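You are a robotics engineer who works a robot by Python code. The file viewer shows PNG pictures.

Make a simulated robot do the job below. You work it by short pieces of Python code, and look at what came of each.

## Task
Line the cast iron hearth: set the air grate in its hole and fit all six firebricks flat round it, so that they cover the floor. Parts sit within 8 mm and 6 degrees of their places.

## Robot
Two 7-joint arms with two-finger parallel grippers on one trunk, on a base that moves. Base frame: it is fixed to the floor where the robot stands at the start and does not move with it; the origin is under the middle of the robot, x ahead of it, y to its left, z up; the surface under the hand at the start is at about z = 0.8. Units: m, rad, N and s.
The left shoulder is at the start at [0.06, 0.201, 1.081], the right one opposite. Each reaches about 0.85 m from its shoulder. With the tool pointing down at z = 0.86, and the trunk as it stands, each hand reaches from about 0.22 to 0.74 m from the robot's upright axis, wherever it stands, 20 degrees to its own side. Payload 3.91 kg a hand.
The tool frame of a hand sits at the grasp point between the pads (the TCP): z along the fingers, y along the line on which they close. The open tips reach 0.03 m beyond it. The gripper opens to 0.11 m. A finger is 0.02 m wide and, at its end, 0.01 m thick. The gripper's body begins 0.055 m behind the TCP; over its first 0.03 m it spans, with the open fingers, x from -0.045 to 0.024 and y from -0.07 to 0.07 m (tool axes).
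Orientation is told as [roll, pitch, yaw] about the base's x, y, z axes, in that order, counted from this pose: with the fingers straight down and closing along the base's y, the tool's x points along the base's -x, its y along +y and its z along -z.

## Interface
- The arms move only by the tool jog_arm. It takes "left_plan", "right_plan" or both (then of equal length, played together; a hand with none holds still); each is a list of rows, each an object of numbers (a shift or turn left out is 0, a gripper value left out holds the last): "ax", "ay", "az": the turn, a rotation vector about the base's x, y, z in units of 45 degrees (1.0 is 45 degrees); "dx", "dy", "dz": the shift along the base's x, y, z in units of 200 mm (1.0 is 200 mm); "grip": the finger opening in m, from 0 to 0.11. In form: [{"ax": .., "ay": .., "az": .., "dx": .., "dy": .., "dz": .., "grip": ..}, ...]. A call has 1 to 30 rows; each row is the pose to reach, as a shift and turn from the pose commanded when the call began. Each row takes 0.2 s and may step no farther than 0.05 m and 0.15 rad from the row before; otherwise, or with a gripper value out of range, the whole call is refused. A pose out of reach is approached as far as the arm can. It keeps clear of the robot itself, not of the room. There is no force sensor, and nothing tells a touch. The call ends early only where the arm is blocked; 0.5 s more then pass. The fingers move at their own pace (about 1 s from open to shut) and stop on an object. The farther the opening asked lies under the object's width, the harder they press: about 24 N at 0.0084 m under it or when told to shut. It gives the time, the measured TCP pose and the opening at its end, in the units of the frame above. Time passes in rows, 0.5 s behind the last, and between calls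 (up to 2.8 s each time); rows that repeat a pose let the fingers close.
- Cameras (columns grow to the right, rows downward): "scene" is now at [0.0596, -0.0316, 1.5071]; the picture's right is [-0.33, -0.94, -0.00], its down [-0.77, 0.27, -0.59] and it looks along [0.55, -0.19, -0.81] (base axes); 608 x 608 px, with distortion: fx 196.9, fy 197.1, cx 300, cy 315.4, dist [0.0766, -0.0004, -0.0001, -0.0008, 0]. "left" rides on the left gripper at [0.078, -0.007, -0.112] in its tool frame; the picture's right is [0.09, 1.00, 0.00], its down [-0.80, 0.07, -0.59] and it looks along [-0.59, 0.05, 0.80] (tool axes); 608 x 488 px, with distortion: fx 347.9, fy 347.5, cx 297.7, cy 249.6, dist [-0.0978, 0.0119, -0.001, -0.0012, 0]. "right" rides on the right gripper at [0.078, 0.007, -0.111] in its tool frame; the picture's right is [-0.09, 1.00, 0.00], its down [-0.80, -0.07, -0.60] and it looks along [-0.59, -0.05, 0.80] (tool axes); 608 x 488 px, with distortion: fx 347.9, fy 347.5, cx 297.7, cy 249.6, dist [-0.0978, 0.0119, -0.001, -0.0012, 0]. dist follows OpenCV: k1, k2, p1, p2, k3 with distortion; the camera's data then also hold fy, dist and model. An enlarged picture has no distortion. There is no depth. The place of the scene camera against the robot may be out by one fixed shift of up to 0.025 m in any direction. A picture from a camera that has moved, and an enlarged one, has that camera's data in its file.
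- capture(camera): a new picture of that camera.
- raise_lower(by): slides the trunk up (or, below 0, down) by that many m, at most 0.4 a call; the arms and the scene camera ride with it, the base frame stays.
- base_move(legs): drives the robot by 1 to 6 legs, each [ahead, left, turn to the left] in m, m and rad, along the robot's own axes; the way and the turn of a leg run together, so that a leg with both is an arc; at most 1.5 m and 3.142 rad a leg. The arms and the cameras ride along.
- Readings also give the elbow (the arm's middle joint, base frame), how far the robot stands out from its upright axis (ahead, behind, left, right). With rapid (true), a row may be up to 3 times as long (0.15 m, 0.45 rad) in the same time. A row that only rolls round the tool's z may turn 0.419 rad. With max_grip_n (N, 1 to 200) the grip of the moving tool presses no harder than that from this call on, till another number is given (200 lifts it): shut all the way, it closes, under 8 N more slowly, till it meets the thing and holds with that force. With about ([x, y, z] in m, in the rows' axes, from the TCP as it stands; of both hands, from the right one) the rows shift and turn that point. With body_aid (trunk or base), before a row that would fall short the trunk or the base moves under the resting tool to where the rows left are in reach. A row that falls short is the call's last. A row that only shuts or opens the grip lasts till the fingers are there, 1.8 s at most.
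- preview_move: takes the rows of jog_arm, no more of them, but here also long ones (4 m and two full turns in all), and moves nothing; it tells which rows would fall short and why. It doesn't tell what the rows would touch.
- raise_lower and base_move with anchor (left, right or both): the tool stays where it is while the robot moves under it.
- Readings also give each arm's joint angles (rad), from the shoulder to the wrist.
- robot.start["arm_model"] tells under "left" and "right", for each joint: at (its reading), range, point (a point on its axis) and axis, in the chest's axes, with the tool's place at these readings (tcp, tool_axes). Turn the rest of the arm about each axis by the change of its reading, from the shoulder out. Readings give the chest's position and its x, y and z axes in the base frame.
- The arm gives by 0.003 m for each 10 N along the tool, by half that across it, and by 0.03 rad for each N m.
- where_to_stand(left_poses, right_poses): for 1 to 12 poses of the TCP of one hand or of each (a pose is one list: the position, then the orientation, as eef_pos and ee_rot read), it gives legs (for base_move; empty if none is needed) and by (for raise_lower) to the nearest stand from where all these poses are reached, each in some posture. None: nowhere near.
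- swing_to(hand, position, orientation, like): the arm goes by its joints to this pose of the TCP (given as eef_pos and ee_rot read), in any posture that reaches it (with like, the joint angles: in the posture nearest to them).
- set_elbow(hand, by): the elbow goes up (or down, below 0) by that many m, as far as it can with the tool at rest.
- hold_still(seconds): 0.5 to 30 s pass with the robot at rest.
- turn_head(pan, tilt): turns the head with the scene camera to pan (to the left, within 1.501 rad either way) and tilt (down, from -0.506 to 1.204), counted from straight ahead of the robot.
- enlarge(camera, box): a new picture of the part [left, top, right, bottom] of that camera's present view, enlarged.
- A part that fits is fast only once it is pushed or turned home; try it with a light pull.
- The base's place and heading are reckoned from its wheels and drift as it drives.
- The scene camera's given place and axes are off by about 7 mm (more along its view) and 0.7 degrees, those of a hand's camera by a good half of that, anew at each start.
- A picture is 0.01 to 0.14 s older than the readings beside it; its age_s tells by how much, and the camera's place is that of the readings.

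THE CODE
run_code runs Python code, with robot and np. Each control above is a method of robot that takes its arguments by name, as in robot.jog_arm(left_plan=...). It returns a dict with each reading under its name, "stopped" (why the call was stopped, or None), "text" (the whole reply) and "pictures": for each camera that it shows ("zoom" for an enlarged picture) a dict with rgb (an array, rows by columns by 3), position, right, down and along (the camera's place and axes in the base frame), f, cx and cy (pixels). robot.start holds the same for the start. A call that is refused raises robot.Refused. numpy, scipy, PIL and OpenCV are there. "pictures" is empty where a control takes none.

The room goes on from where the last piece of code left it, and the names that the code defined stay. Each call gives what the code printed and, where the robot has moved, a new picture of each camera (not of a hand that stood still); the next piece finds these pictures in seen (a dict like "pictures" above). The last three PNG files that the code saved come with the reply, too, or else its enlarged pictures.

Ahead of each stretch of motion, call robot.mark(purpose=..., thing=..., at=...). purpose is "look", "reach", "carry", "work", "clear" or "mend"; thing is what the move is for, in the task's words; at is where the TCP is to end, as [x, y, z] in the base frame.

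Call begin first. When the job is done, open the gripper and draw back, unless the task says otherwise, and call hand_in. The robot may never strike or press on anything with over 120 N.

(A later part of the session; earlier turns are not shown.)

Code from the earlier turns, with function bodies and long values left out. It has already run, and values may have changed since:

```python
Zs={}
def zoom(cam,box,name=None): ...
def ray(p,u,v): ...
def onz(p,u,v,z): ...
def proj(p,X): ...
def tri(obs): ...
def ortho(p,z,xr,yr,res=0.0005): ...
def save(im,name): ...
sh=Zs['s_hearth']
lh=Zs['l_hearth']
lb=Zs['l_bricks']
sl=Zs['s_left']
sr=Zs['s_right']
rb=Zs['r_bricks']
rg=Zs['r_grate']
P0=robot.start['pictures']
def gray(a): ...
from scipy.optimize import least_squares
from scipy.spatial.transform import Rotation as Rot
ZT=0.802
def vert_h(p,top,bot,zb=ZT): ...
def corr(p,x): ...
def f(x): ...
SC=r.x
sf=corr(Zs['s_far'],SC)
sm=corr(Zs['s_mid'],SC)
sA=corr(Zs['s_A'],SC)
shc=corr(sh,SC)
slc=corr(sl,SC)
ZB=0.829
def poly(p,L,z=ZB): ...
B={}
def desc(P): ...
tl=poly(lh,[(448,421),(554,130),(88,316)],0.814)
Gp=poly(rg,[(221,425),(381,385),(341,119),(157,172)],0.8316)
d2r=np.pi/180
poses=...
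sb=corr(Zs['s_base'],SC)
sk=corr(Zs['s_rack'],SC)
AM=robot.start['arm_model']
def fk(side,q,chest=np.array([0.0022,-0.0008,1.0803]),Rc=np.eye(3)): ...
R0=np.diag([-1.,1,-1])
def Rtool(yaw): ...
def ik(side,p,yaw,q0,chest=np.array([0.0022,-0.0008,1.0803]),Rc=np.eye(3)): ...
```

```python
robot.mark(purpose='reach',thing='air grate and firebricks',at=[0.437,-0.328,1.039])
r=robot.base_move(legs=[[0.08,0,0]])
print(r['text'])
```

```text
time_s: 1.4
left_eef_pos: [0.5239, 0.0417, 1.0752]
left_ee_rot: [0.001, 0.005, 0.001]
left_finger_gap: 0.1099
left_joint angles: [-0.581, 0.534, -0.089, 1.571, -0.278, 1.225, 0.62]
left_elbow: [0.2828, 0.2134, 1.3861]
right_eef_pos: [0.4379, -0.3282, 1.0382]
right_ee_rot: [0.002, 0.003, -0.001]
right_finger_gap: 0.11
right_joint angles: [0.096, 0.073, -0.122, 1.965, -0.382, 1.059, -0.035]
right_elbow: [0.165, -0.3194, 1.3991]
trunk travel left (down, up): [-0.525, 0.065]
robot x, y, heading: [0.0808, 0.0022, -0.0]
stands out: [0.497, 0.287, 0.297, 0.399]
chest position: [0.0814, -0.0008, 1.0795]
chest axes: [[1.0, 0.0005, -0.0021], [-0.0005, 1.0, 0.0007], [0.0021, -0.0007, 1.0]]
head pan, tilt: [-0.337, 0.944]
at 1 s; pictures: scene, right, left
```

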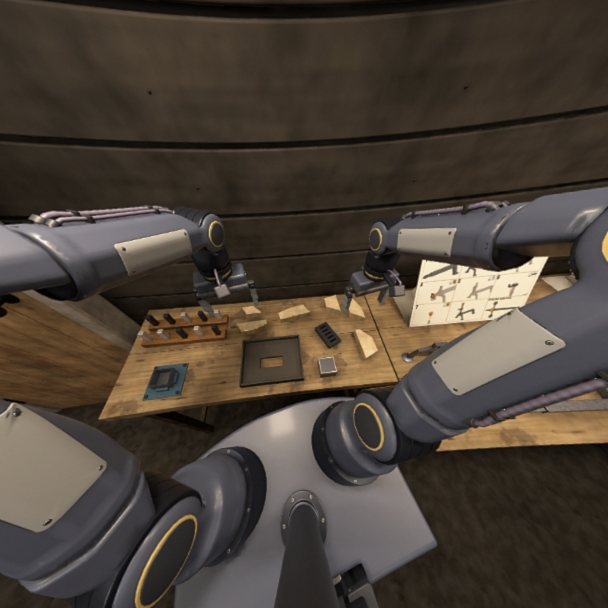

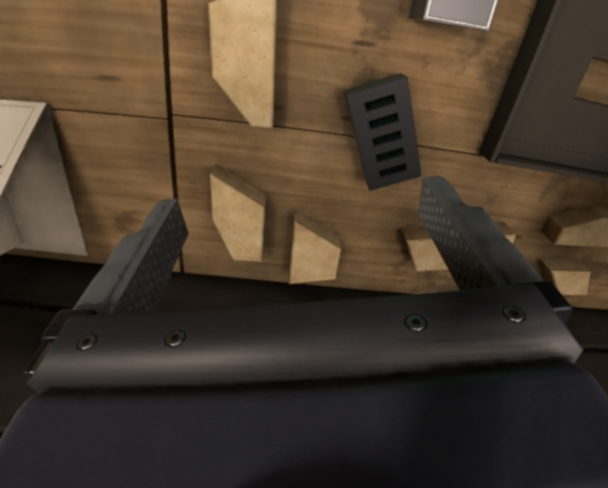

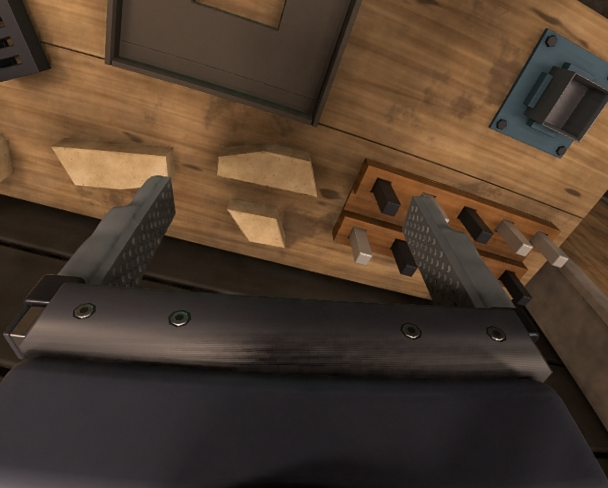

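```python
P1=dict(seen); last=r
zoom('right',[195,155,355,295],'r_BC')
zoom('left',[40,120,190,215],'l_D')
zoom('left',[205,135,335,255],'l_EF')
g2=zoom('right',[330,65,440,195],'r_grate2')
zoom('right',[195,0,300,135],'r_A2')
zoom('left',[90,0,370,135],'l_hearth2')
save(Zs['r_BC']['rgb'],'a.png');save(Zs['l_D']['rgb'],'b.png');save(Zs['l_EF']['rgb'],'c.png')
```

```text
at 1 s; pictures: a.png, b.png, c.png
```

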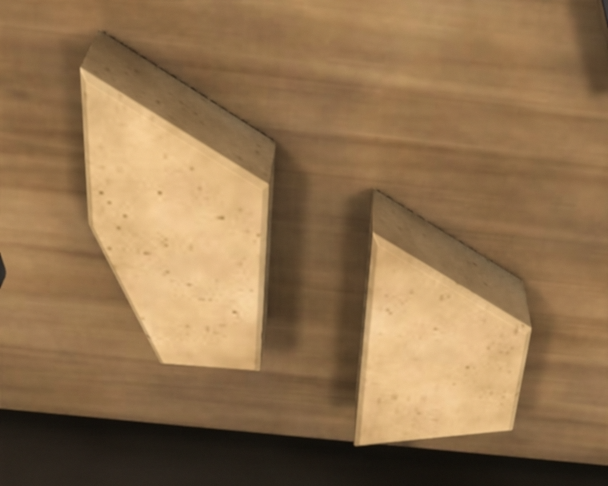

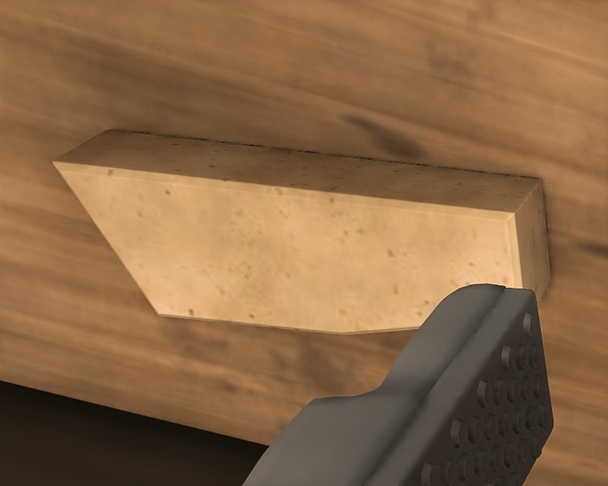

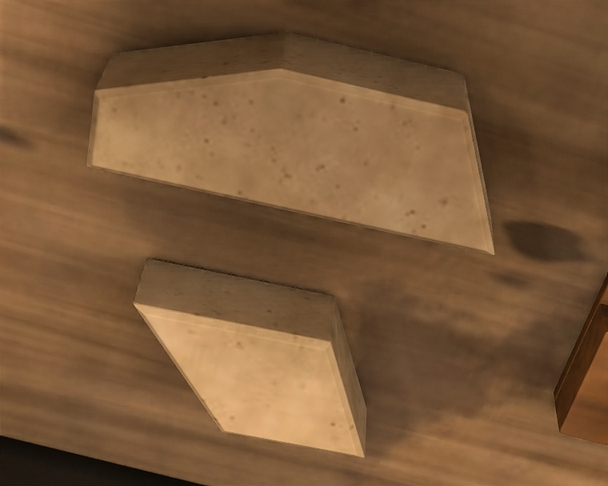

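```python
rBC=Zs['r_BC'];lD=Zs['l_D'];lEF=Zs['l_EF']
ZB=0.8295
B2={}
B2['B']=poly(rBC,[(80,69),(88,224),(161,363),(260,370),(270,184)],ZB)
B2['C']=poly(rBC,[(372,232),(355,445),(514,430),(531,327)],ZB)
B2['D']=poly(lD,[(516,212),(52,161),(158,315),(341,333),(522,322)],ZB)
B2['E']=poly(lEF,[(495,254),(469,110),(284,68),(95,91),(87,167)],ZB)
B2['F']=poly(lEF,[(365,457),(331,341),(133,303),(223,431)],ZB)
for k,P in B2.items(): print(k,(P*1000).round(1).tolist(),desc(P))
print(vert_h(rBC,(80,69),(103,31)),vert_h(rBC,(270,184),(275,143)),vert_h(rBC,(372,232),(374,188)),vert_h(lD,(52,161),(108,129)),vert_h(lD,(516,212),(542,178)))
save(Zs['r_grate2']['rgb'],'a.png');save(Zs['r_A2']['rgb'],'b.png');save(Zs['l_hearth2']['rgb'],'c.png')
```

```text
B [[494.5, -421.7], [545.7, -431.6], [602.2, -419.9], [608.2, -386.8], [536.7, -372.9]] ('L', array([52.2, 57.7, 33.6, 72.9, 64.6]), 'A', array([ 60.1, 157.3, 112.1,  90.7, 119.8]), 'area', 4397)
C [[556.6, -343.4], [645.3, -358.0], [643.3, -300.9], [598.3, -294.2]] ('L', array([89.8, 57.1, 45.5, 64.5]), 'A', array([ 59.1,  78.7, 100.5, 121.7]), 'area', 3761)
D [[594.5, -92.8], [590.7, -221.4], [636.9, -206.1], [638.3, -151.8], [629.7, -95.8]] ('L', array([128.7,  48.7,  54.3,  56.7,  35.4]), 'A', array([ 86.8,  70. , 109.8, 169.9, 103.6]), 'area', 5147)
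E [[630.4, 75.0], [588.2, 62.8], [580.9, 13.1], [591.5, -36.8], [613.5, -40.0]] ('L', array([ 43.9,  50.3,  51. ,  22.3, 116.3]), 'A', array([ 65.6, 114.4, 159.7, 110.4,  89.9]), 'area', 3863)
F [[705.4, 42.5], [663.5, 29.6], [655.5, -28.9], [699.1, -2.4]] ('L', array([43.9, 59.1, 51.1, 45.4]), 'A', array([ 64.9, 114.9,  51. , 129.2]), 'area', 2073)
(np.float64(0.0291), array([3.9, 1.9]), array([ 0.4945, -0.4203,  0.802 ])) (np.float64(0.0268), array([-1.3, -0.2]), array([ 0.537 , -0.3734,  0.802 ])) (np.float64(0.0278), array([1.6, 0. ]), array([ 0.5565, -0.3429,  0.802 ])) (np.float64(0.0281), array([-0.3, -0.5]), array([ 0.5903, -0.2211,  0.802 ])) (np.float64(0.0274), array([-1.4, -1.2]), array([ 0.5943, -0.0932,  0.802 ]))
at 1 s; pictures: a.png, b.png, c.png
```

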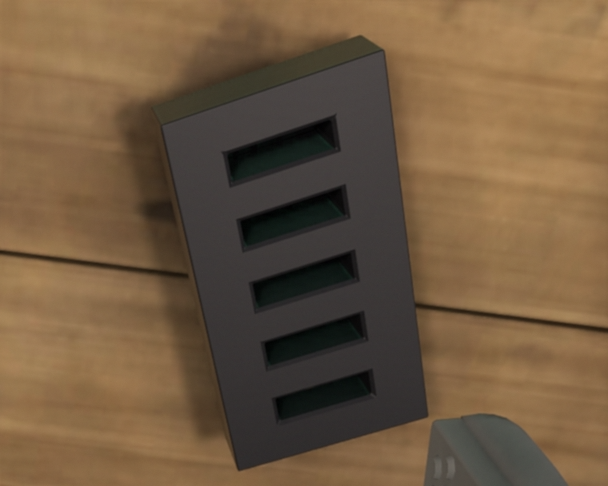

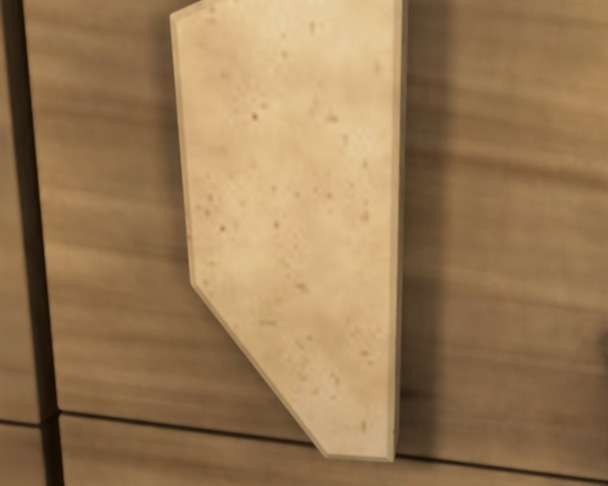

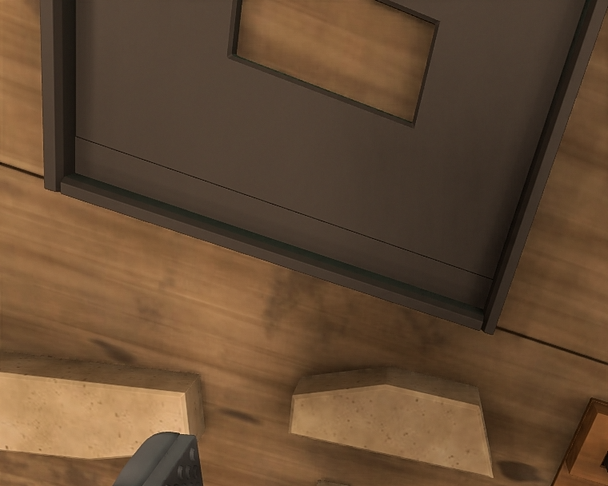

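```python
Gp2=poly(Zs['r_grate2'],[(238,470),(428,417),(385,51),(162,125)],0.8316);print(Gp2,desc(Gp2),Gp2.mean(0))
ax=(Gp2[0]-Gp2[3])+(Gp2[1]-Gp2[2]);gyaw=np.arctan2(ax[1],ax[0]);print(np.degrees(gyaw))
def Rrel(rpy): return Rot.from_euler('xyz',rpy)
def state(r,side='right'): return np.array(r[side+'_eef_pos']),Rrel(r[side+'_ee_rot'])
def row(dp,rv,g=None):
    d=dict(dx=float(dp[0]/0.2),dy=float(dp[1]/0.2),dz=float(dp[2]/0.2),ax=float(rv[0]/(np.pi/4)),ay=float(rv[1]/(np.pi/4)),az=float(rv[2]/(np.pi/4)))
    if g is not None:d['grip']=float(g)
    return d
def ss(t): t=np.clip(t,0,1);return t*t*(3-2*t)
def line_rows(dp,rv,n,g=None):
    return [row(np.array(dp)*ss((i+1)/n),np.array(rv)*ss((i+1)/n),g) for i in range(n)]
def brief(r):
    print({k:r[k] for k in('stopped','time_s','right_eef_pos','right_ee_rot','right_finger_gap','right_joint angles','right_elbow','chest position')})
pl,Rl=state(last,'left');pr,Rr=state(last)
Lp=line_rows(np.array([0.43,0.29,1.06])-pl,[-25*d2r,0,0],10)
tgt=np.array([*Gp2.mean(0),0.905])
Rp=line_rows(tgt-pr,(Rrel([0,0,gyaw])*Rr.inv()).as_rotvec(),10,0.08)
print(robot.preview_move(left_plan=Lp,right_plan=Rp)['text'])
# where would the hearth be in the left picture
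Rt=Rot.from_euler('x',-25*d2r).as_matrix()
pc=dict(P1['left']);pc['position']=np.array([0.43,0.29,1.06])+Rt@(P1['left']['position']-pl)
for k in('right','down','along'):pc[k]=Rt@P1['left'][k]
print(proj(pc,[[0.547,0.0637,0.83],[0.502,-0.143,0.83],[0.34,-0.107,0.83],[0.387,0.1,0.83]]).round())
```

```text
[[ 0.52554973 -0.26419743]
 [ 0.51386905 -0.21183661]
 [ 0.4194241  -0.2334322 ]
 [ 0.43097898 -0.28563004]] ('L', array([53.6, 96.9, 53.5, 97. ]), 'A', array([90.2, 89.7, 90.4, 89.7]), 'area', 5191) [ 0.47245546 -0.24877407]
12.824466265599678
every row is in reach
[[205. 175.]
 [ 88. 113.]
 [ 81. -18.]
 [226.  39.]]
at 1 s; pictures: scene
```

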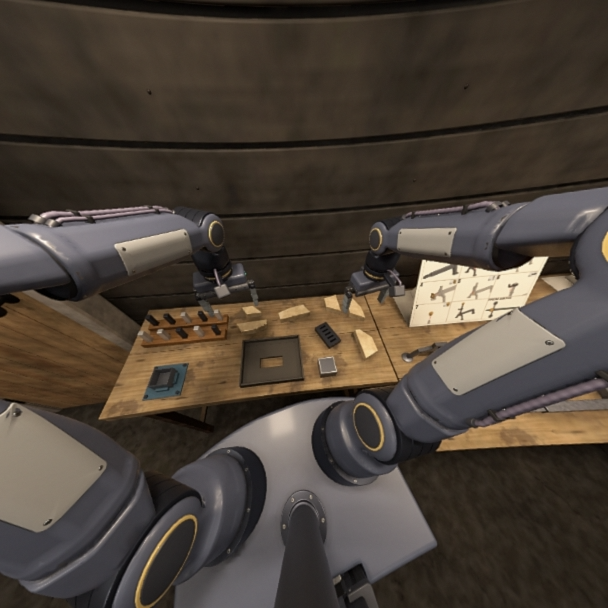

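```python
Lp=line_rows(np.array([0.405,0.29,1.06])-pl,[-25*d2r,0,0],10)
robot.mark(purpose='reach',thing='air grate',at=[float(tgt[0]),float(tgt[1]),0.85])
last=robot.jog_arm(left_plan=Lp,right_plan=Rp)
print(last['text'])
CMD=[tgt.copy(),Rrel([0,0,gyaw])]
```

```text
time_s: 4.6
left_eef_pos: [0.4023, 0.2902, 1.0604]
left_ee_rot: [-0.434, 0.001, 0.003]
left_finger_gap: 0.1099
left_joint angles: [0.026, -0.01, -0.36, 1.984, 0.08, 1.199, -0.414]
left_elbow: [0.1347, 0.3177, 1.3986]
right_eef_pos: [0.4713, -0.2476, 0.9045]
right_ee_rot: [0.001, 0.004, 0.222]
right_finger_gap: 0.08
right_joint angles: [0.019, 0.478, -0.103, 2.058, -0.524, 0.637, 0.096]
right_elbow: [0.2984, -0.3059, 1.3602]
left joints allow a turn about the tool's z of: [2.443, -3.316]
right joints allow a turn about the tool's z of: [4.363, -3.491]
trunk travel left (down, up): [-0.525, 0.065]
robot x, y, heading: [0.0807, 0.0022, -0.0]
stands out: [0.446, 0.287, 0.436, 0.371]
chest position: [0.0803, 0.0011, 1.0807]
chest axes: [[1.0, 0.0004, -0.0013], [-0.0004, 1.0, -0.0002], [0.0013, 0.0002, 1.0]]
head pan, tilt: [-0.337, 0.944]
at 5 s; pictures: scene, right, left
```

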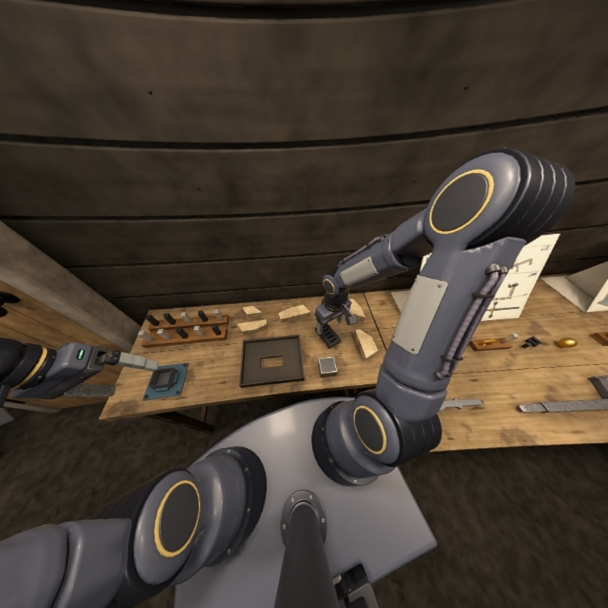

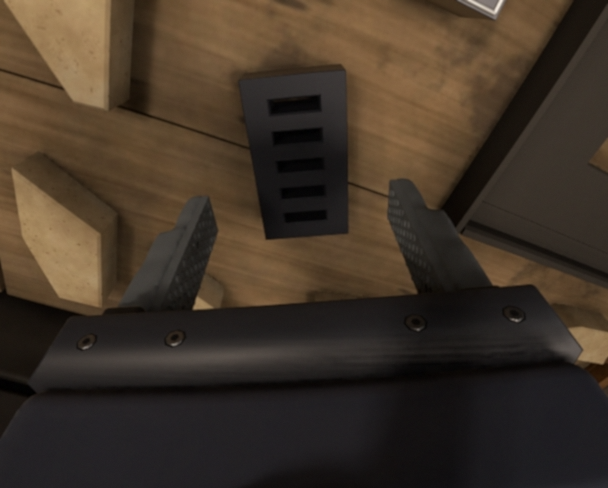

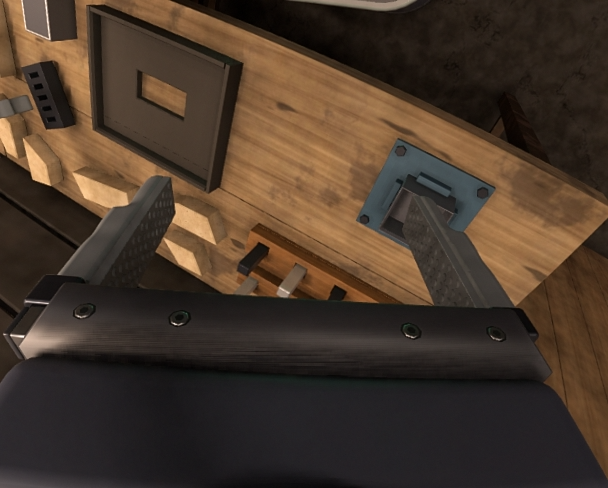

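```python
P2=dict(seen);r2=last
a=zoom('right',[170,50,440,260],'r_grate3')
b=zoom('left',[70,0,260,200],'l_tray')
c=zoom('scene',[230,325,315,400],'s_tray')
```

```text
at 5 s; pictures: 042_zoom.png, 043_zoom.png, 044_zoom.png
```

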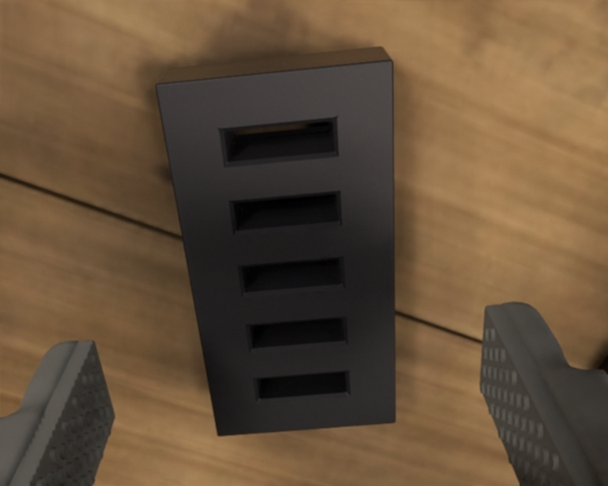

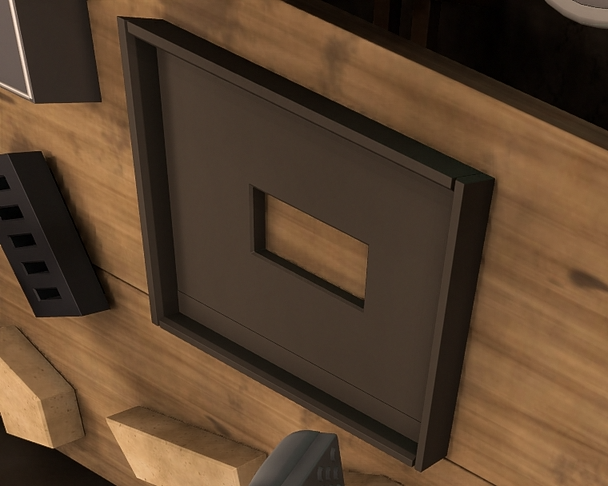

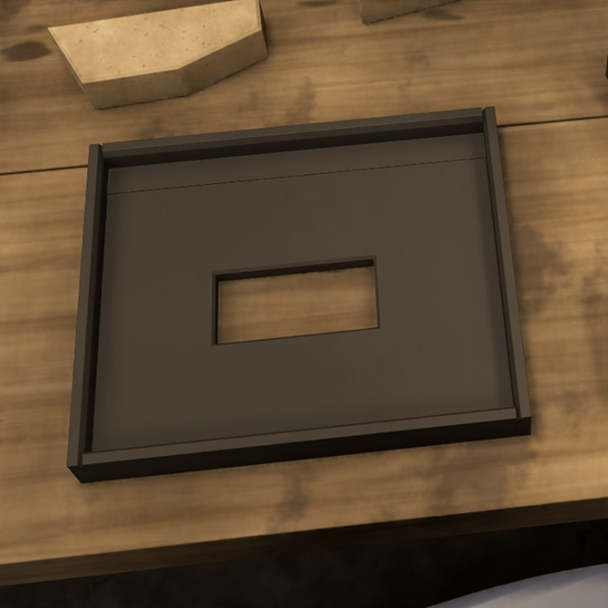

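```python
zoom('left',[128,62,198,128],'l_hole')
zoom('left',[80,90,150,150],'l_c1')
zoom('left',[175,140,245,200],'l_c2')
def totool(r,X,side='right'):
    p,R=state(r,side);return (np.atleast_2d(X)-p)@(R.as_matrix()@R0)
def fromtool(r,X,side='right'):
    p,R=state(r,side);return np.atleast_2d(X)@(R.as_matrix()@R0).T+p
g3=Zs['r_grate3']
Gp3=poly(g3,[(217,436),(395,422),(393,60),(156,84)],0.8316);print(Gp3,desc(Gp3),Gp3.mean(0))
ax=(Gp3[0]-Gp3[3])+(Gp3[1]-Gp3[2]);print(np.degrees(np.arctan2(ax[1],ax[0])))
for i,(a_,b_,c_) in enumerate(zip([(217,436),(395,422),(393,60),(156,84)],[(238,470),(428,417),(385,51),(162,125)],[(221,425),(381,385),(341,119),(157,172)])):
    print(tri([(g3,*a_),(Zs['r_grate2'],*b_)]))
# fingertip corners, on planes y=+-gap/2 in tool frame
def on_tool_plane(r,p,uv,axis,val):
    o,d=ray(p,*uv);ot=totool(r,o)[0];dt=totool(r,o+d)[0]-ot
    return ot+dt*(val-ot[axis])/dt[axis]
for uv,s in[((94,341),-1),((115,417),-1),((485,307),1),((480,388),1)]:
    print(on_tool_plane(r2,g3,uv,1,s*0.04).round(4),on_tool_plane(r2,g3,uv,2,0.03).round(4))
```

```text
[[ 0.52336229 -0.26285008]
 [ 0.51125417 -0.21085904]
 [ 0.41737981 -0.23227174]
 [ 0.42918636 -0.28401951]] ('L', array([53.4, 96.3, 53.1, 96.5]), 'A', array([89.6, 90.3, 90. , 90.2]), 'area', 5132) [ 0.47029566 -0.2475001 ]
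12.758897426438407
(array([ 0.52973437, -0.26283109,  0.82297767]), [np.float64(0.0003356189307820532), np.float64(0.0003356189307818581)])
(array([ 0.52115341, -0.20666995,  0.81625585]), [np.float64(0.0002078663081238921), np.float64(0.00020786630812394803)])
(array([ 0.4186904 , -0.23246192,  0.82974945]), [np.float64(0.0011672313982794265), np.float64(0.001167231398279535)])
(array([ 0.43120148, -0.28489732,  0.82618176]), [np.float64(0.0009708052109727908), np.float64(0.0009708052109728701)])
[ 0.0101 -0.04    0.0259] [ 0.0081 -0.0414  0.03  ]
[-0.0089 -0.04    0.0262] [-0.0112 -0.0413  0.03  ]
[0.0098 0.04   0.0277] [0.0087 0.0406 0.03  ]
[-0.0087  0.04    0.0267] [-0.0108  0.0408  0.03  ]
at 5 s; pictures: 045_zoom.png, 046_zoom.png, 047_zoom.png
```

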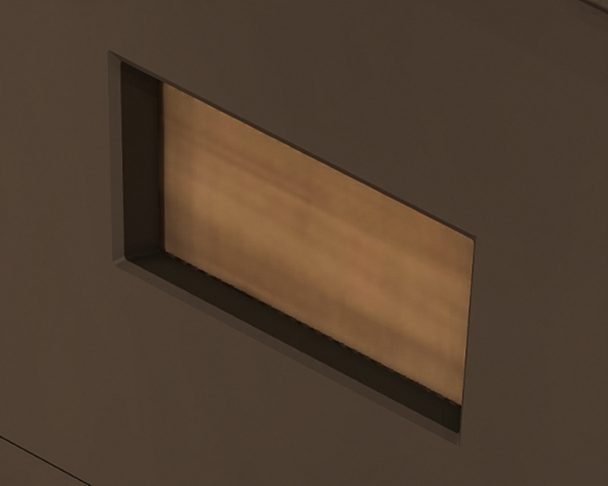

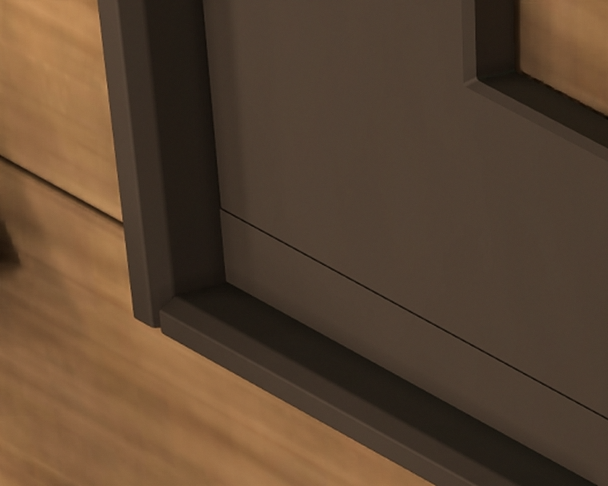

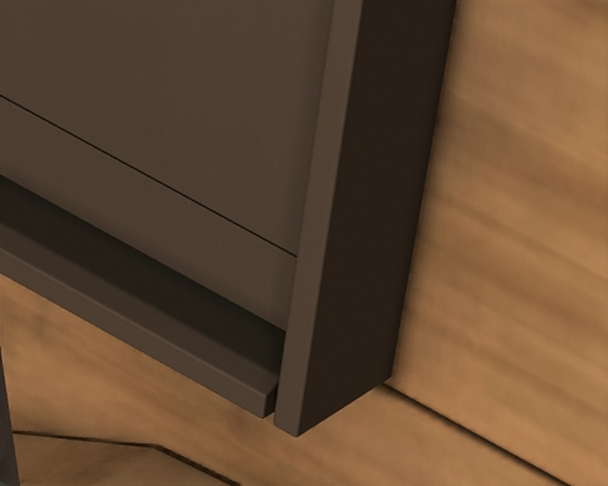

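```python
zoom('right',[160,180,240,260],'r_f1')
zoom('right',[370,165,450,245],'r_f2')
zoom('left',[120,160,200,240],'l_f1')
zoom('left',[390,185,470,265],'l_f2')
save(np.hstack([Zs['r_f1']['rgb'],Zs['r_f2']['rgb']]),'a.png');save(np.hstack([Zs['l_f1']['rgb'],Zs['l_f2']['rgb']]),'b.png')
```

```text
at 5 s; pictures: a.png, b.png
```

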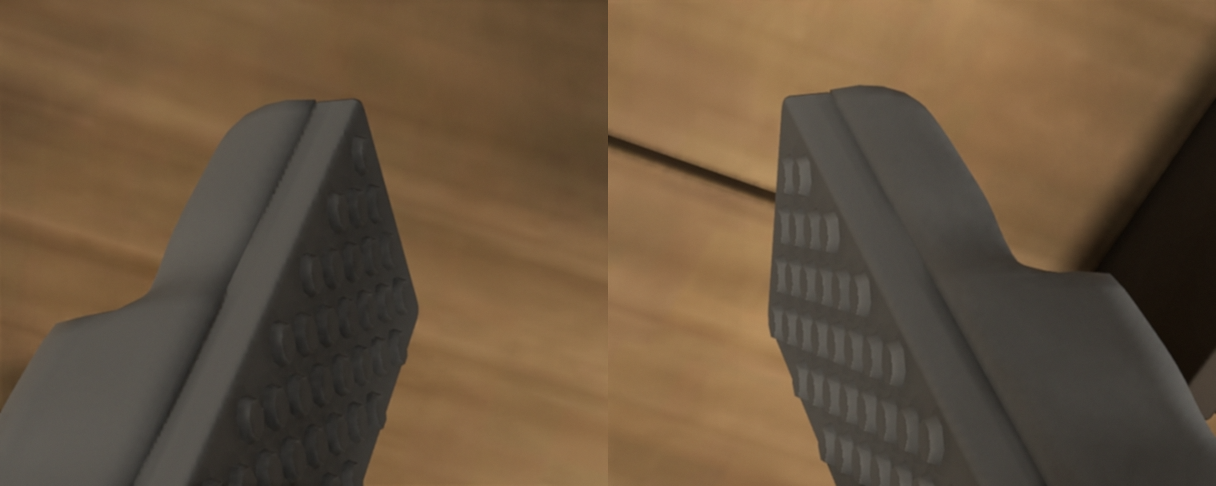

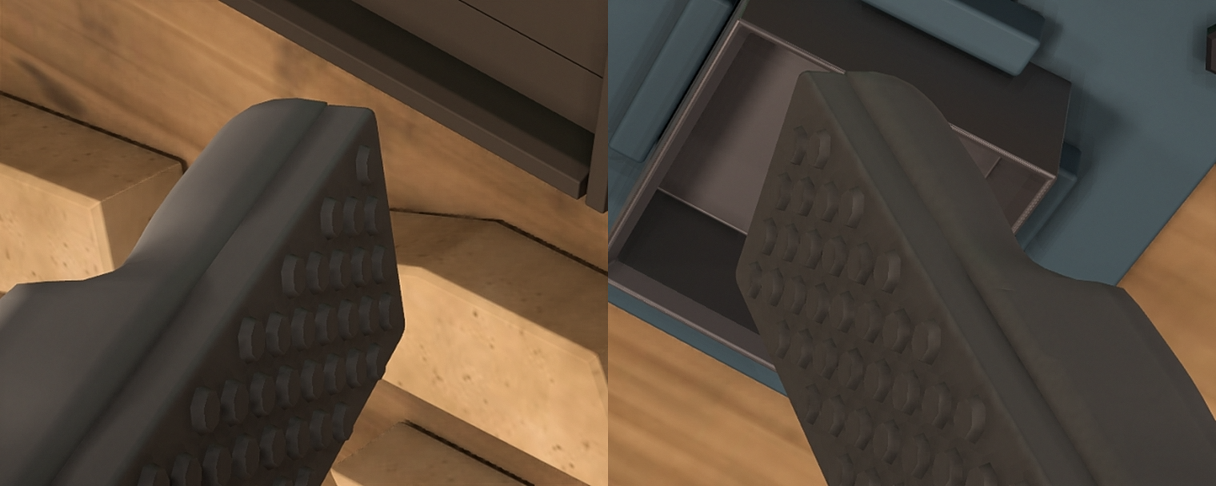

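```python
for side,p,uv in[('right','r_f1',(360,97)),('right','r_f1',(420,312)),('right','r_f2',(175,95)),('right','r_f2',(160,325)),('left','l_f1',(376,107)),('left','l_f1',(406,327)),('left','l_f2',(192,71)),('left','l_f2',(126,280))]:
    o,d=ray(Zs[p],*uv);ot=totool(r2,o,side)[0];dt=totool(r2,o+d,side)[0]-ot
    print(side,ot.round(4),(ot+dt*(0.03-ot[2])/dt[2]).round(4))
def go(p,R=None,n=None,g=None,**kw):
    """straight smooth move of the commanded pose to p,R"""
    global last
    R=CMD[1] if R is None else R
    dp=np.array(p)-CMD[0];rv=(R*CMD[1].inv()).as_rotvec()
    if n is None:n=int(max(2,np.ceil(np.linalg.norm(dp)*1.5/0.025),np.ceil(np.linalg.norm(rv)*1.5/0.14)))
    last=robot.jog_arm(right_plan=line_rows(dp,rv,n,g),**kw)
    CMD[0]=np.array(p,float);CMD[1]=R
    return last
```

```text
right [ 0.0785  0.0059 -0.1116] [ 0.0084 -0.0413  0.03  ]
right [ 0.0785  0.0059 -0.1116] [-0.0113 -0.0412  0.03  ]
right [ 0.0785  0.0059 -0.1116] [0.0091 0.0405 0.03  ]
right [ 0.0785  0.0059 -0.1116] [-0.0109  0.0407  0.03  ]
left [ 0.078  -0.0068 -0.1113] [ 0.0091 -0.0574  0.03  ]
left [ 0.078  -0.0068 -0.1113] [-0.0098 -0.0575  0.03  ]
left [ 0.078  -0.0068 -0.1113] [0.0089 0.0518 0.03  ]
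left [ 0.078  -0.0068 -0.1113] [-0.0104  0.0518  0.03  ]
at 5 s; pictures: none, as the robot has not moved
```

```python
def camR(p):
    M=np.stack([p['right'],p['down'],p['along']],1);u,s,vt=np.linalg.svd(M);return u@vt
for r_,p in[(robot.start,P0['right']),(r2,P2['right']),(r2,g3),(r2,Zs['r_f1'])]:
    pp,R=state(r_);Rm=R.as_matrix()@R0
    print(totool(r_,p['position']).round(4),Rot.from_matrix(Rm.T@camR(p)).as_euler('xyz').round(4),p['position'])
pp,R=state(r2);Rm=R.as_matrix()@R0
CT_R=Rm.T@camR(Zs['r_f1']);CT_p=totool(r2,Zs['r_f1']['position'])[0]
# rotate about z so that the finger line is along y, and shift so tips are centred
tips=np.array([[0.0084,-0.0413],[-0.0113,-0.0412],[0.0091,0.0405],[-0.0109,0.0407]])
dl=tips[2:].mean(0)-tips[:2].mean(0);ang=np.arctan2(dl[0],dl[1]);print(ang)
Rz=Rot.from_euler('z',ang).as_matrix()
CT_R=Rz@CT_R;CT_p=Rz@(CT_p-np.array([*tips.mean(0),0]))
print(CT_p,CT_R.round(4))
def tool_of(p):
    Rm=camR(p)@CT_R.T
    return np.array(p['position'])-Rm@CT_p,Rot.from_matrix(Rm@R0)
tp,tR=tool_of(g3);print(tp,tR.as_euler('xyz'),CMD[0],CMD[1].as_euler('xyz'))
```

```text
[[ 0.0777  0.005  -0.1106]] [-6.3660e-01  3.0000e-04  1.6585e+00] [ 0.2794 -0.3235  1.1494]
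[[ 0.0785  0.0059 -0.1116]] [-6.3740e-01 -1.6000e-03  1.6594e+00] [ 0.3939 -0.2591  1.0164]
[[ 0.0785  0.0059 -0.1116]] [-6.3740e-01 -1.6000e-03  1.6594e+00] [ 0.3939 -0.2591  1.0164]
[[ 0.0785  0.0059 -0.1116]] [-6.3740e-01 -1.6000e-03  1.6594e+00] [ 0.3939 -0.2591  1.0164]
0.006719507906506496
[ 0.07961072  0.00679591 -0.1115811 ] [[-0.0951 -0.8001 -0.5923]
 [ 0.9955 -0.0755 -0.0579]
 [ 0.0016 -0.5951  0.8037]]
[ 0.47251771 -0.24765831  0.90449498] [0.00102686 0.00399319 0.22871956] [ 0.47245546 -0.24877407  0.905     ] [0.         0.         0.22382916]
at 5 s; pictures: none, as the robot has not moved
```

```python
t=np.array([CMD[0][0]-0.0015,CMD[0][1]+0.0002,0.850]);Rn=Rrel([0,0,gyaw-0.004])
dp=t-CMD[0];rv=(Rn*CMD[1].inv()).as_rotvec()
rows=line_rows(dp,rv,5,0.08)+[row(dp,rv,0.04)]
robot.mark(purpose='reach',thing='air grate',at=t.tolist())
last=robot.jog_arm(right_plan=rows);CMD[0]=t;CMD[1]=Rn
brief(last)
r3=last
zoom('right',[170,40,440,290],'r_grate4')
zoom('left',[0,40,110,150],'l_grate4')
```

```text
{'stopped': None, 'time_s': 6.6, 'right_eef_pos': [0.4688, -0.2449, 0.8587], 'right_ee_rot': [0.019, -0.007, 0.228], 'right_finger_gap': 0.0415, 'right_joint angles': [0.051, 0.607, -0.129, 2.07, -0.562, 0.482, 0.119], 'right_elbow': [0.3322, -0.3072, 1.3377], 'chest position': [0.0793, 0.0011, 1.0813]}
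at 7 s; pictures: scene, right, 053_zoom.png, 054_zoom.png
```

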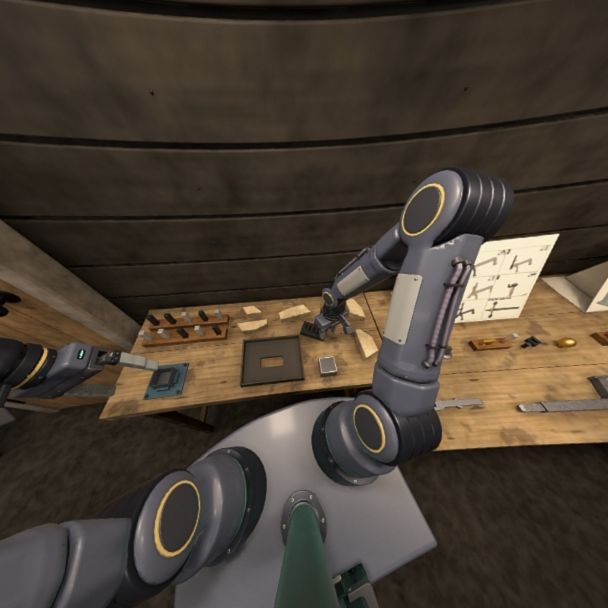

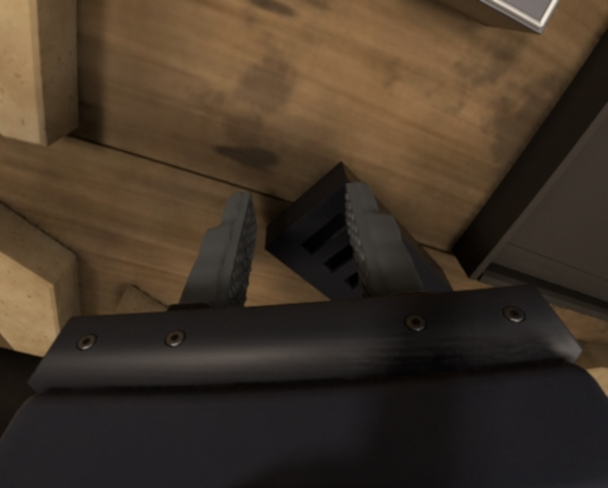

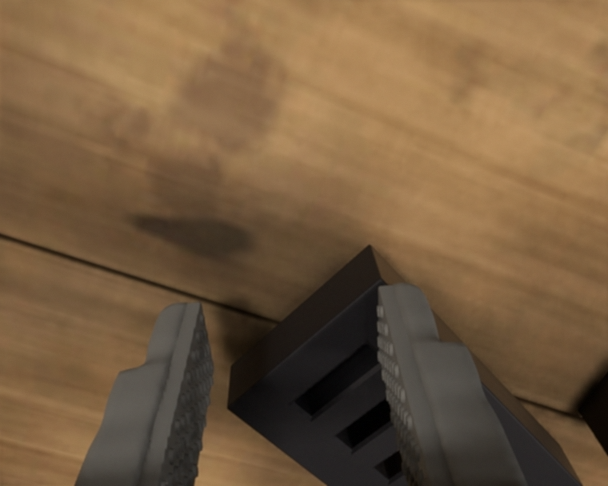

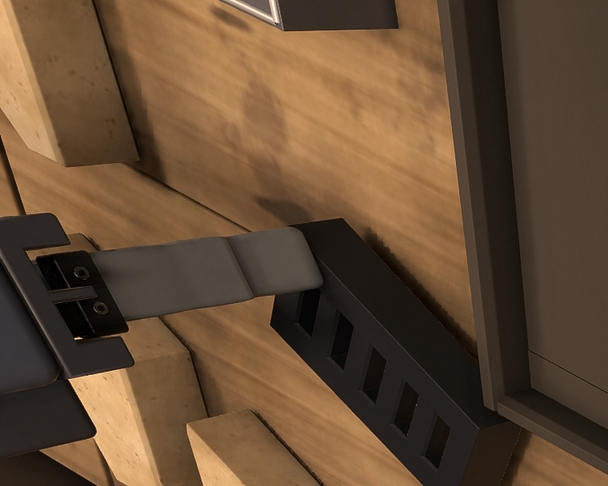

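```python
print(last['text'])
g4=Zs['r_grate4'];l4=Zs['l_grate4']
print(poly(g4,[(228,407),(383,282),(325,484)],0.829))
print(poly(l4,[(271,324),(478,428),(419,484)],0.8316))
s=zoom('scene',[235,295,385,395],'s_mis')
zoom('left',[10,70,130,170],'l_mis')
```

```text
time_s: 6.6
left_eef_pos: [0.4024, 0.2919, 1.0583]
left_ee_rot: [-0.436, 0.0, 0.002]
left_finger_gap: 0.1099
left_joint angles: [0.026, -0.007, -0.36, 1.984, 0.082, 1.197, -0.415]
left_elbow: [0.1355, 0.3176, 1.3994]
right_eef_pos: [0.4688, -0.2449, 0.8587]
right_ee_rot: [0.019, -0.007, 0.228]
right_finger_gap: 0.0415
right_joint angles: [0.051, 0.607, -0.129, 2.07, -0.562, 0.482, 0.119]
right_elbow: [0.3322, -0.3072, 1.3377]
right joints allow a turn about the tool's z of: [4.363, -3.665]
trunk travel left (down, up): [-0.525, 0.065]
robot x, y, heading: [0.0806, 0.0023, -0.0]
stands out: [0.443, 0.287, 0.438, 0.368]
chest position: [0.0793, 0.0011, 1.0813]
chest axes: [[1.0, 0.0005, -0.0001], [-0.0005, 1.0, -0.0014], [0.0001, 0.0014, 1.0]]
head pan, tilt: [-0.337, 0.944]
[[ 0.4940953  -0.25620927]
 [ 0.45259689 -0.22264953]
 [ 0.51905947 -0.22509497]]
[[ 0.49341488 -0.25928644]
 [ 0.51175589 -0.14983025]
 [ 0.54513627 -0.19673408]]
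at 7 s; pictures: 056_zoom.png, 057_zoom.png
```

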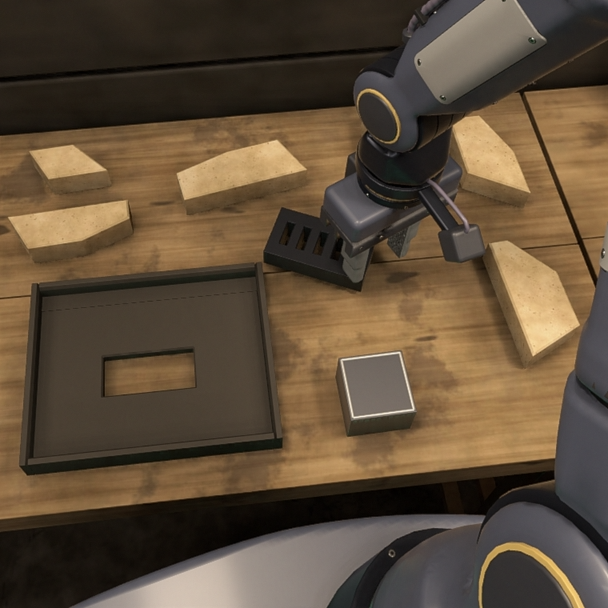

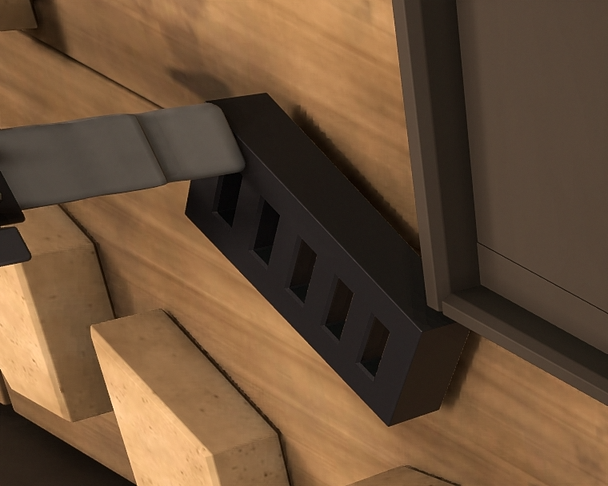

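```python
def path_rows(keys,g=None):
    """keys: list of (pos, Rot, grip or None) absolute, one per row"""
    return [row(np.array(p)-CMD[0],(R*CMD[1].inv()).as_rotvec(),gg) for p,R,gg in keys]
def run(keys,**kw):
    global last
    rows=path_rows(keys)
    last=robot.jog_arm(right_plan=rows,**kw)
    CMD[0]=np.array(keys[-1][0],float);CMD[1]=keys[-1][1]
    brief(last);return last
def Ry(y):return Rrel([0,0,y])
p0=CMD[0].copy();y0=CMD[1].as_euler('xyz')[2];p1=np.array([0.5035,-0.2028,0.892]);y1=51*d2r
keys=[];N=10
for i in range(1,N+1):
    s=ss((i-2)/(N-2));p=p0+(p1-p0)*s;p[2]=p0[2]+(p1[2]-p0[2])*ss(i/4)
    keys.append((p,Ry(y0+(y1-y0)*s),0.04 if i<3 else 0.08))
robot.mark(purpose='mend',thing='air grate',at=[0.5035,-0.2028,0.848])
run(keys)
r4=last
zoom('right',[170,50,440,280],'r_grate5');
```

```text
{'stopped': None, 'time_s': 9.1, 'right_eef_pos': [0.5019, -0.2019, 0.8927], 'right_ee_rot': [0.0, -0.001, 0.893], 'right_finger_gap': 0.0802, 'right_joint angles': [0.04, 0.6, 0.063, 1.965, -0.634, 0.682, -0.361], 'right_elbow': [0.3271, -0.3032, 1.3421], 'chest position': [0.0813, 0.0013, 1.0823]}
at 9 s; pictures: scene, right, 059_zoom.png
```

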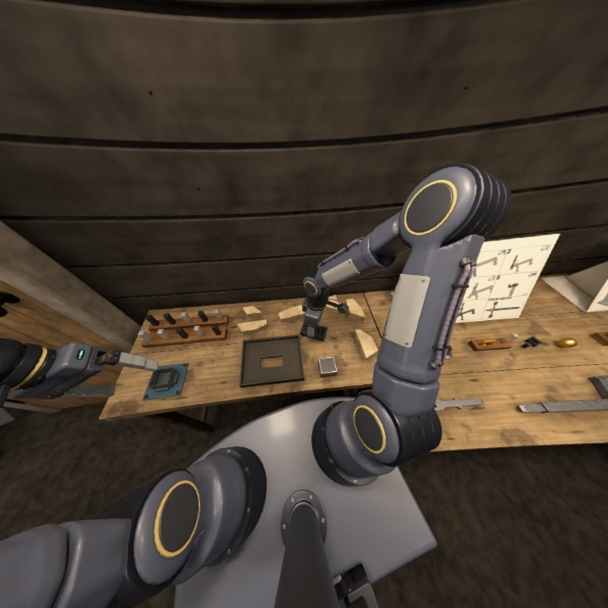

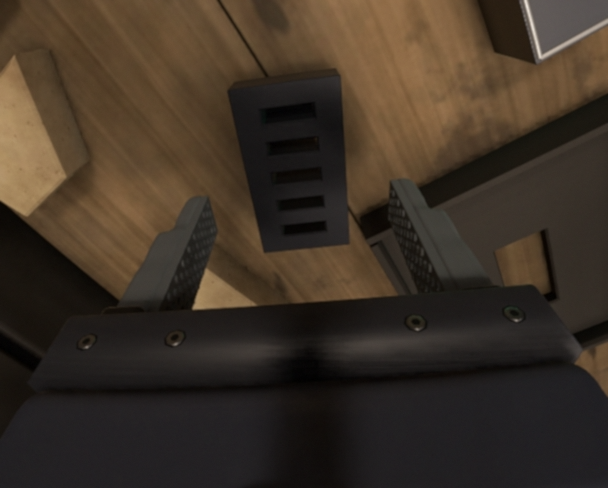

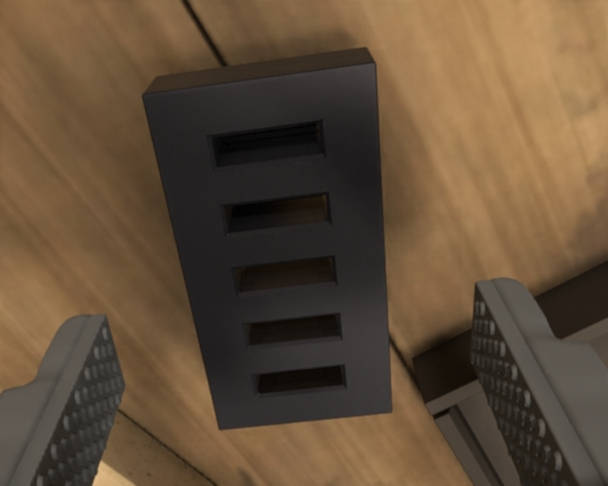

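```python
g5=Zs['r_grate5']
for z in(0.829,0.8316):
    Gp5=poly(g5,[(218,430),(392,412),(376,62),(143,95)],z);print(desc(Gp5),Gp5.mean(0))
Gp5=poly(g5,[(218,430),(392,412),(376,62),(143,95)],0.8295)
ax=(Gp5[0]-Gp5[3])+(Gp5[1]-Gp5[2]);gy=np.arctan2(ax[1],ax[0])
tp,tR=tool_of(g5);print(tp,tR.as_euler('xyz'),gy,Gp5.mean(0)-tp[:2])
t=CMD[0].copy();t[:2]+=Gp5.mean(0)-tp[:2];t[2]=0.848
Rn=Ry(gy-tR.as_euler('xyz')[2])*CMD[1]
robot.mark(purpose='mend',thing='air grate',at=t.tolist())
go(t,Rn,5,0.08);brief(last)
zoom('right',[170,40,440,300],'r_grate6');
```

```text
('L', array([54.5, 98.1, 53.9, 98. ]), 'A', array([89.5, 90.1, 89.9, 90.5]), 'area', 5317) [ 0.50393165 -0.20248484]
('L', array([53.7, 96.6, 53.1, 96.6]), 'A', array([89.5, 90.1, 89.9, 90.5]), 'area', 5161) [ 0.50309652 -0.20334041]
[ 0.5021331  -0.20203671  0.8934993 ] [ 0.00222654 -0.00119543  0.8994074 ] 0.9265385789375761 [ 0.00163795 -0.00061266]
{'stopped': None, 'time_s': 10.5, 'right_eef_pos': [0.5027, -0.204, 0.8486], 'right_ee_rot': [-0.004, -0.002, 0.915], 'right_finger_gap': 0.0802, 'right_joint angles': [0.037, 0.717, 0.005, 1.96, -0.707, 0.56, -0.325], 'right_elbow': [0.3606, -0.2934, 1.3161], 'chest position': [0.0814, 0.0012, 1.0823]}
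at 11 s; pictures: scene, right, 062_zoom.png
```

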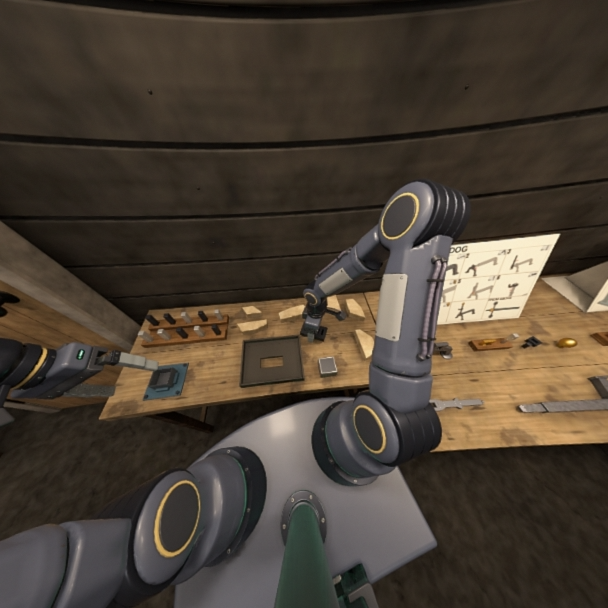

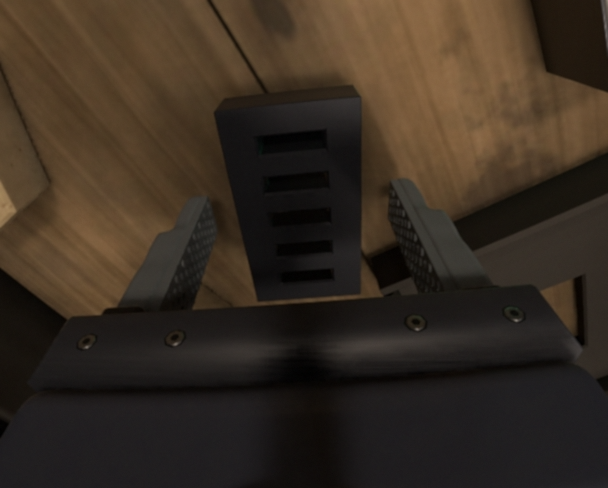

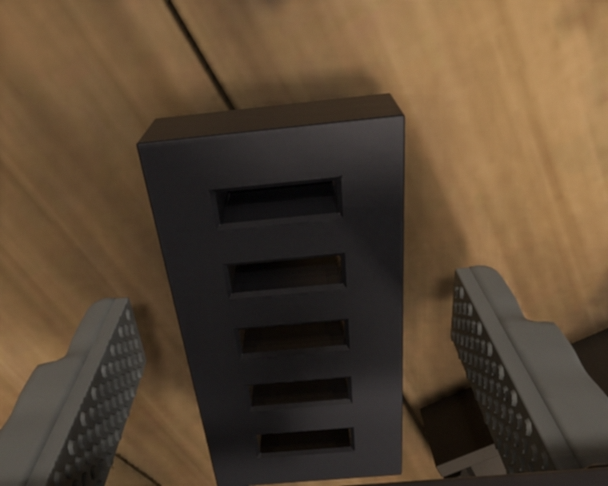

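```python
robot.mark(purpose='reach',thing='air grate',at=CMD[0].tolist())
last=robot.jog_arm(right_plan=[row([0,0,0],[0,0,0],0.04)]);brief(last)
r5=last
zoom('right',[170,60,440,310],'r_grate7');
```

```text
{'stopped': None, 'time_s': 11.5, 'right_eef_pos': [0.5026, -0.2035, 0.8491], 'right_ee_rot': [-0.004, -0.002, 0.915], 'right_finger_gap': 0.0546, 'right_joint angles': [0.035, 0.717, 0.007, 1.96, -0.707, 0.564, -0.325], 'right_elbow': [0.3625, -0.2965, 1.3188], 'chest position': [0.0813, 0.0012, 1.0823]}
at 12 s; pictures: scene, right, 065_zoom.png
```

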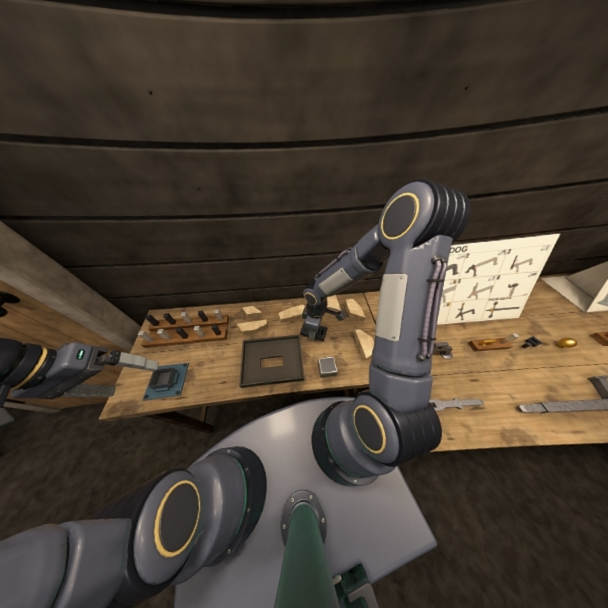

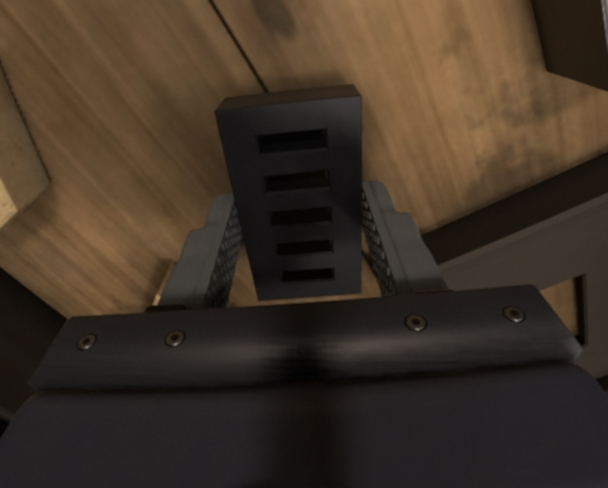

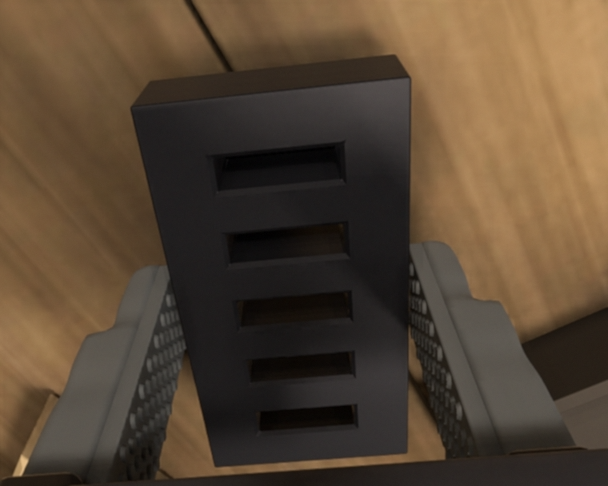

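```python
g6=Zs['r_grate6'];g7=Zs['r_grate7']
c7=[(215,467),(408,454),(411,77),(131,106)]
views=[(rg,[(221,425),(381,385),(341,119),(157,172)]),(Zs['r_grate2'],[(238,470),(428,417),(385,51),(162,125)]),(g3,[(217,436),(395,422),(393,60),(156,84)]),(g5,[(218,430),(392,412),(376,62),(143,95)]),(g7,c7)]
for z in(0.824,0.826,0.828,0.830,0.832):
    print(z,[ (lambda L:(round((L[0]+L[2])/2,1),round((L[1]+L[3])/2,1)))(desc(poly(p,c,z))[1].tolist()) for p,c in views])
```

```text
0.824 [(54.8, 99.3), (54.8, 99.2), (55.5, 100.3), (55.8, 100.8), (56.9, 103.3)]
0.826 [(54.4, 98.7), (54.5, 98.7), (54.9, 99.3), (55.1, 99.7), (56.0, 101.8)]
0.828 [(54.1, 98.1), (54.2, 98.0), (54.2, 98.3), (54.5, 98.6), (55.2, 100.3)]
0.83 [(53.8, 97.5), (53.8, 97.5), (53.6, 97.2), (53.9, 97.5), (54.4, 98.8)]
0.832 [(53.4, 96.9), (53.5, 96.8), (53.1, 96.2), (53.3, 96.4), (53.5, 97.3)]
at 12 s; pictures: none, as the robot has not moved
```

```python
zoom('left',[75,0,135,50],'l_c3')
zoom('left',[195,45,255,100],'l_c4')
zoom('left',[80,90,150,150],'l_c1b')
zoom('left',[175,140,245,200],'l_c2b')
zoom('left',[128,62,198,128],'l_holeb')
def gam(im,g=0.55): return (255*np.clip((im/255.)**g*1.15,0,1)).astype(np.uint8)
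save(np.hstack([gam(Zs['l_c3']['rgb']),gam(Zs['l_c4']['rgb'])]),'a.png')
save(np.hstack([gam(Zs['l_c1b']['rgb']),gam(Zs['l_c2b']['rgb'])]),'b.png')
save(np.hstack([gam(Zs['l_holeb']['rgb']),gam(Zs['l_hearth']['rgb'])]),'c.png')
```

```text
at 12 s; pictures: a.png, b.png, c.png
```

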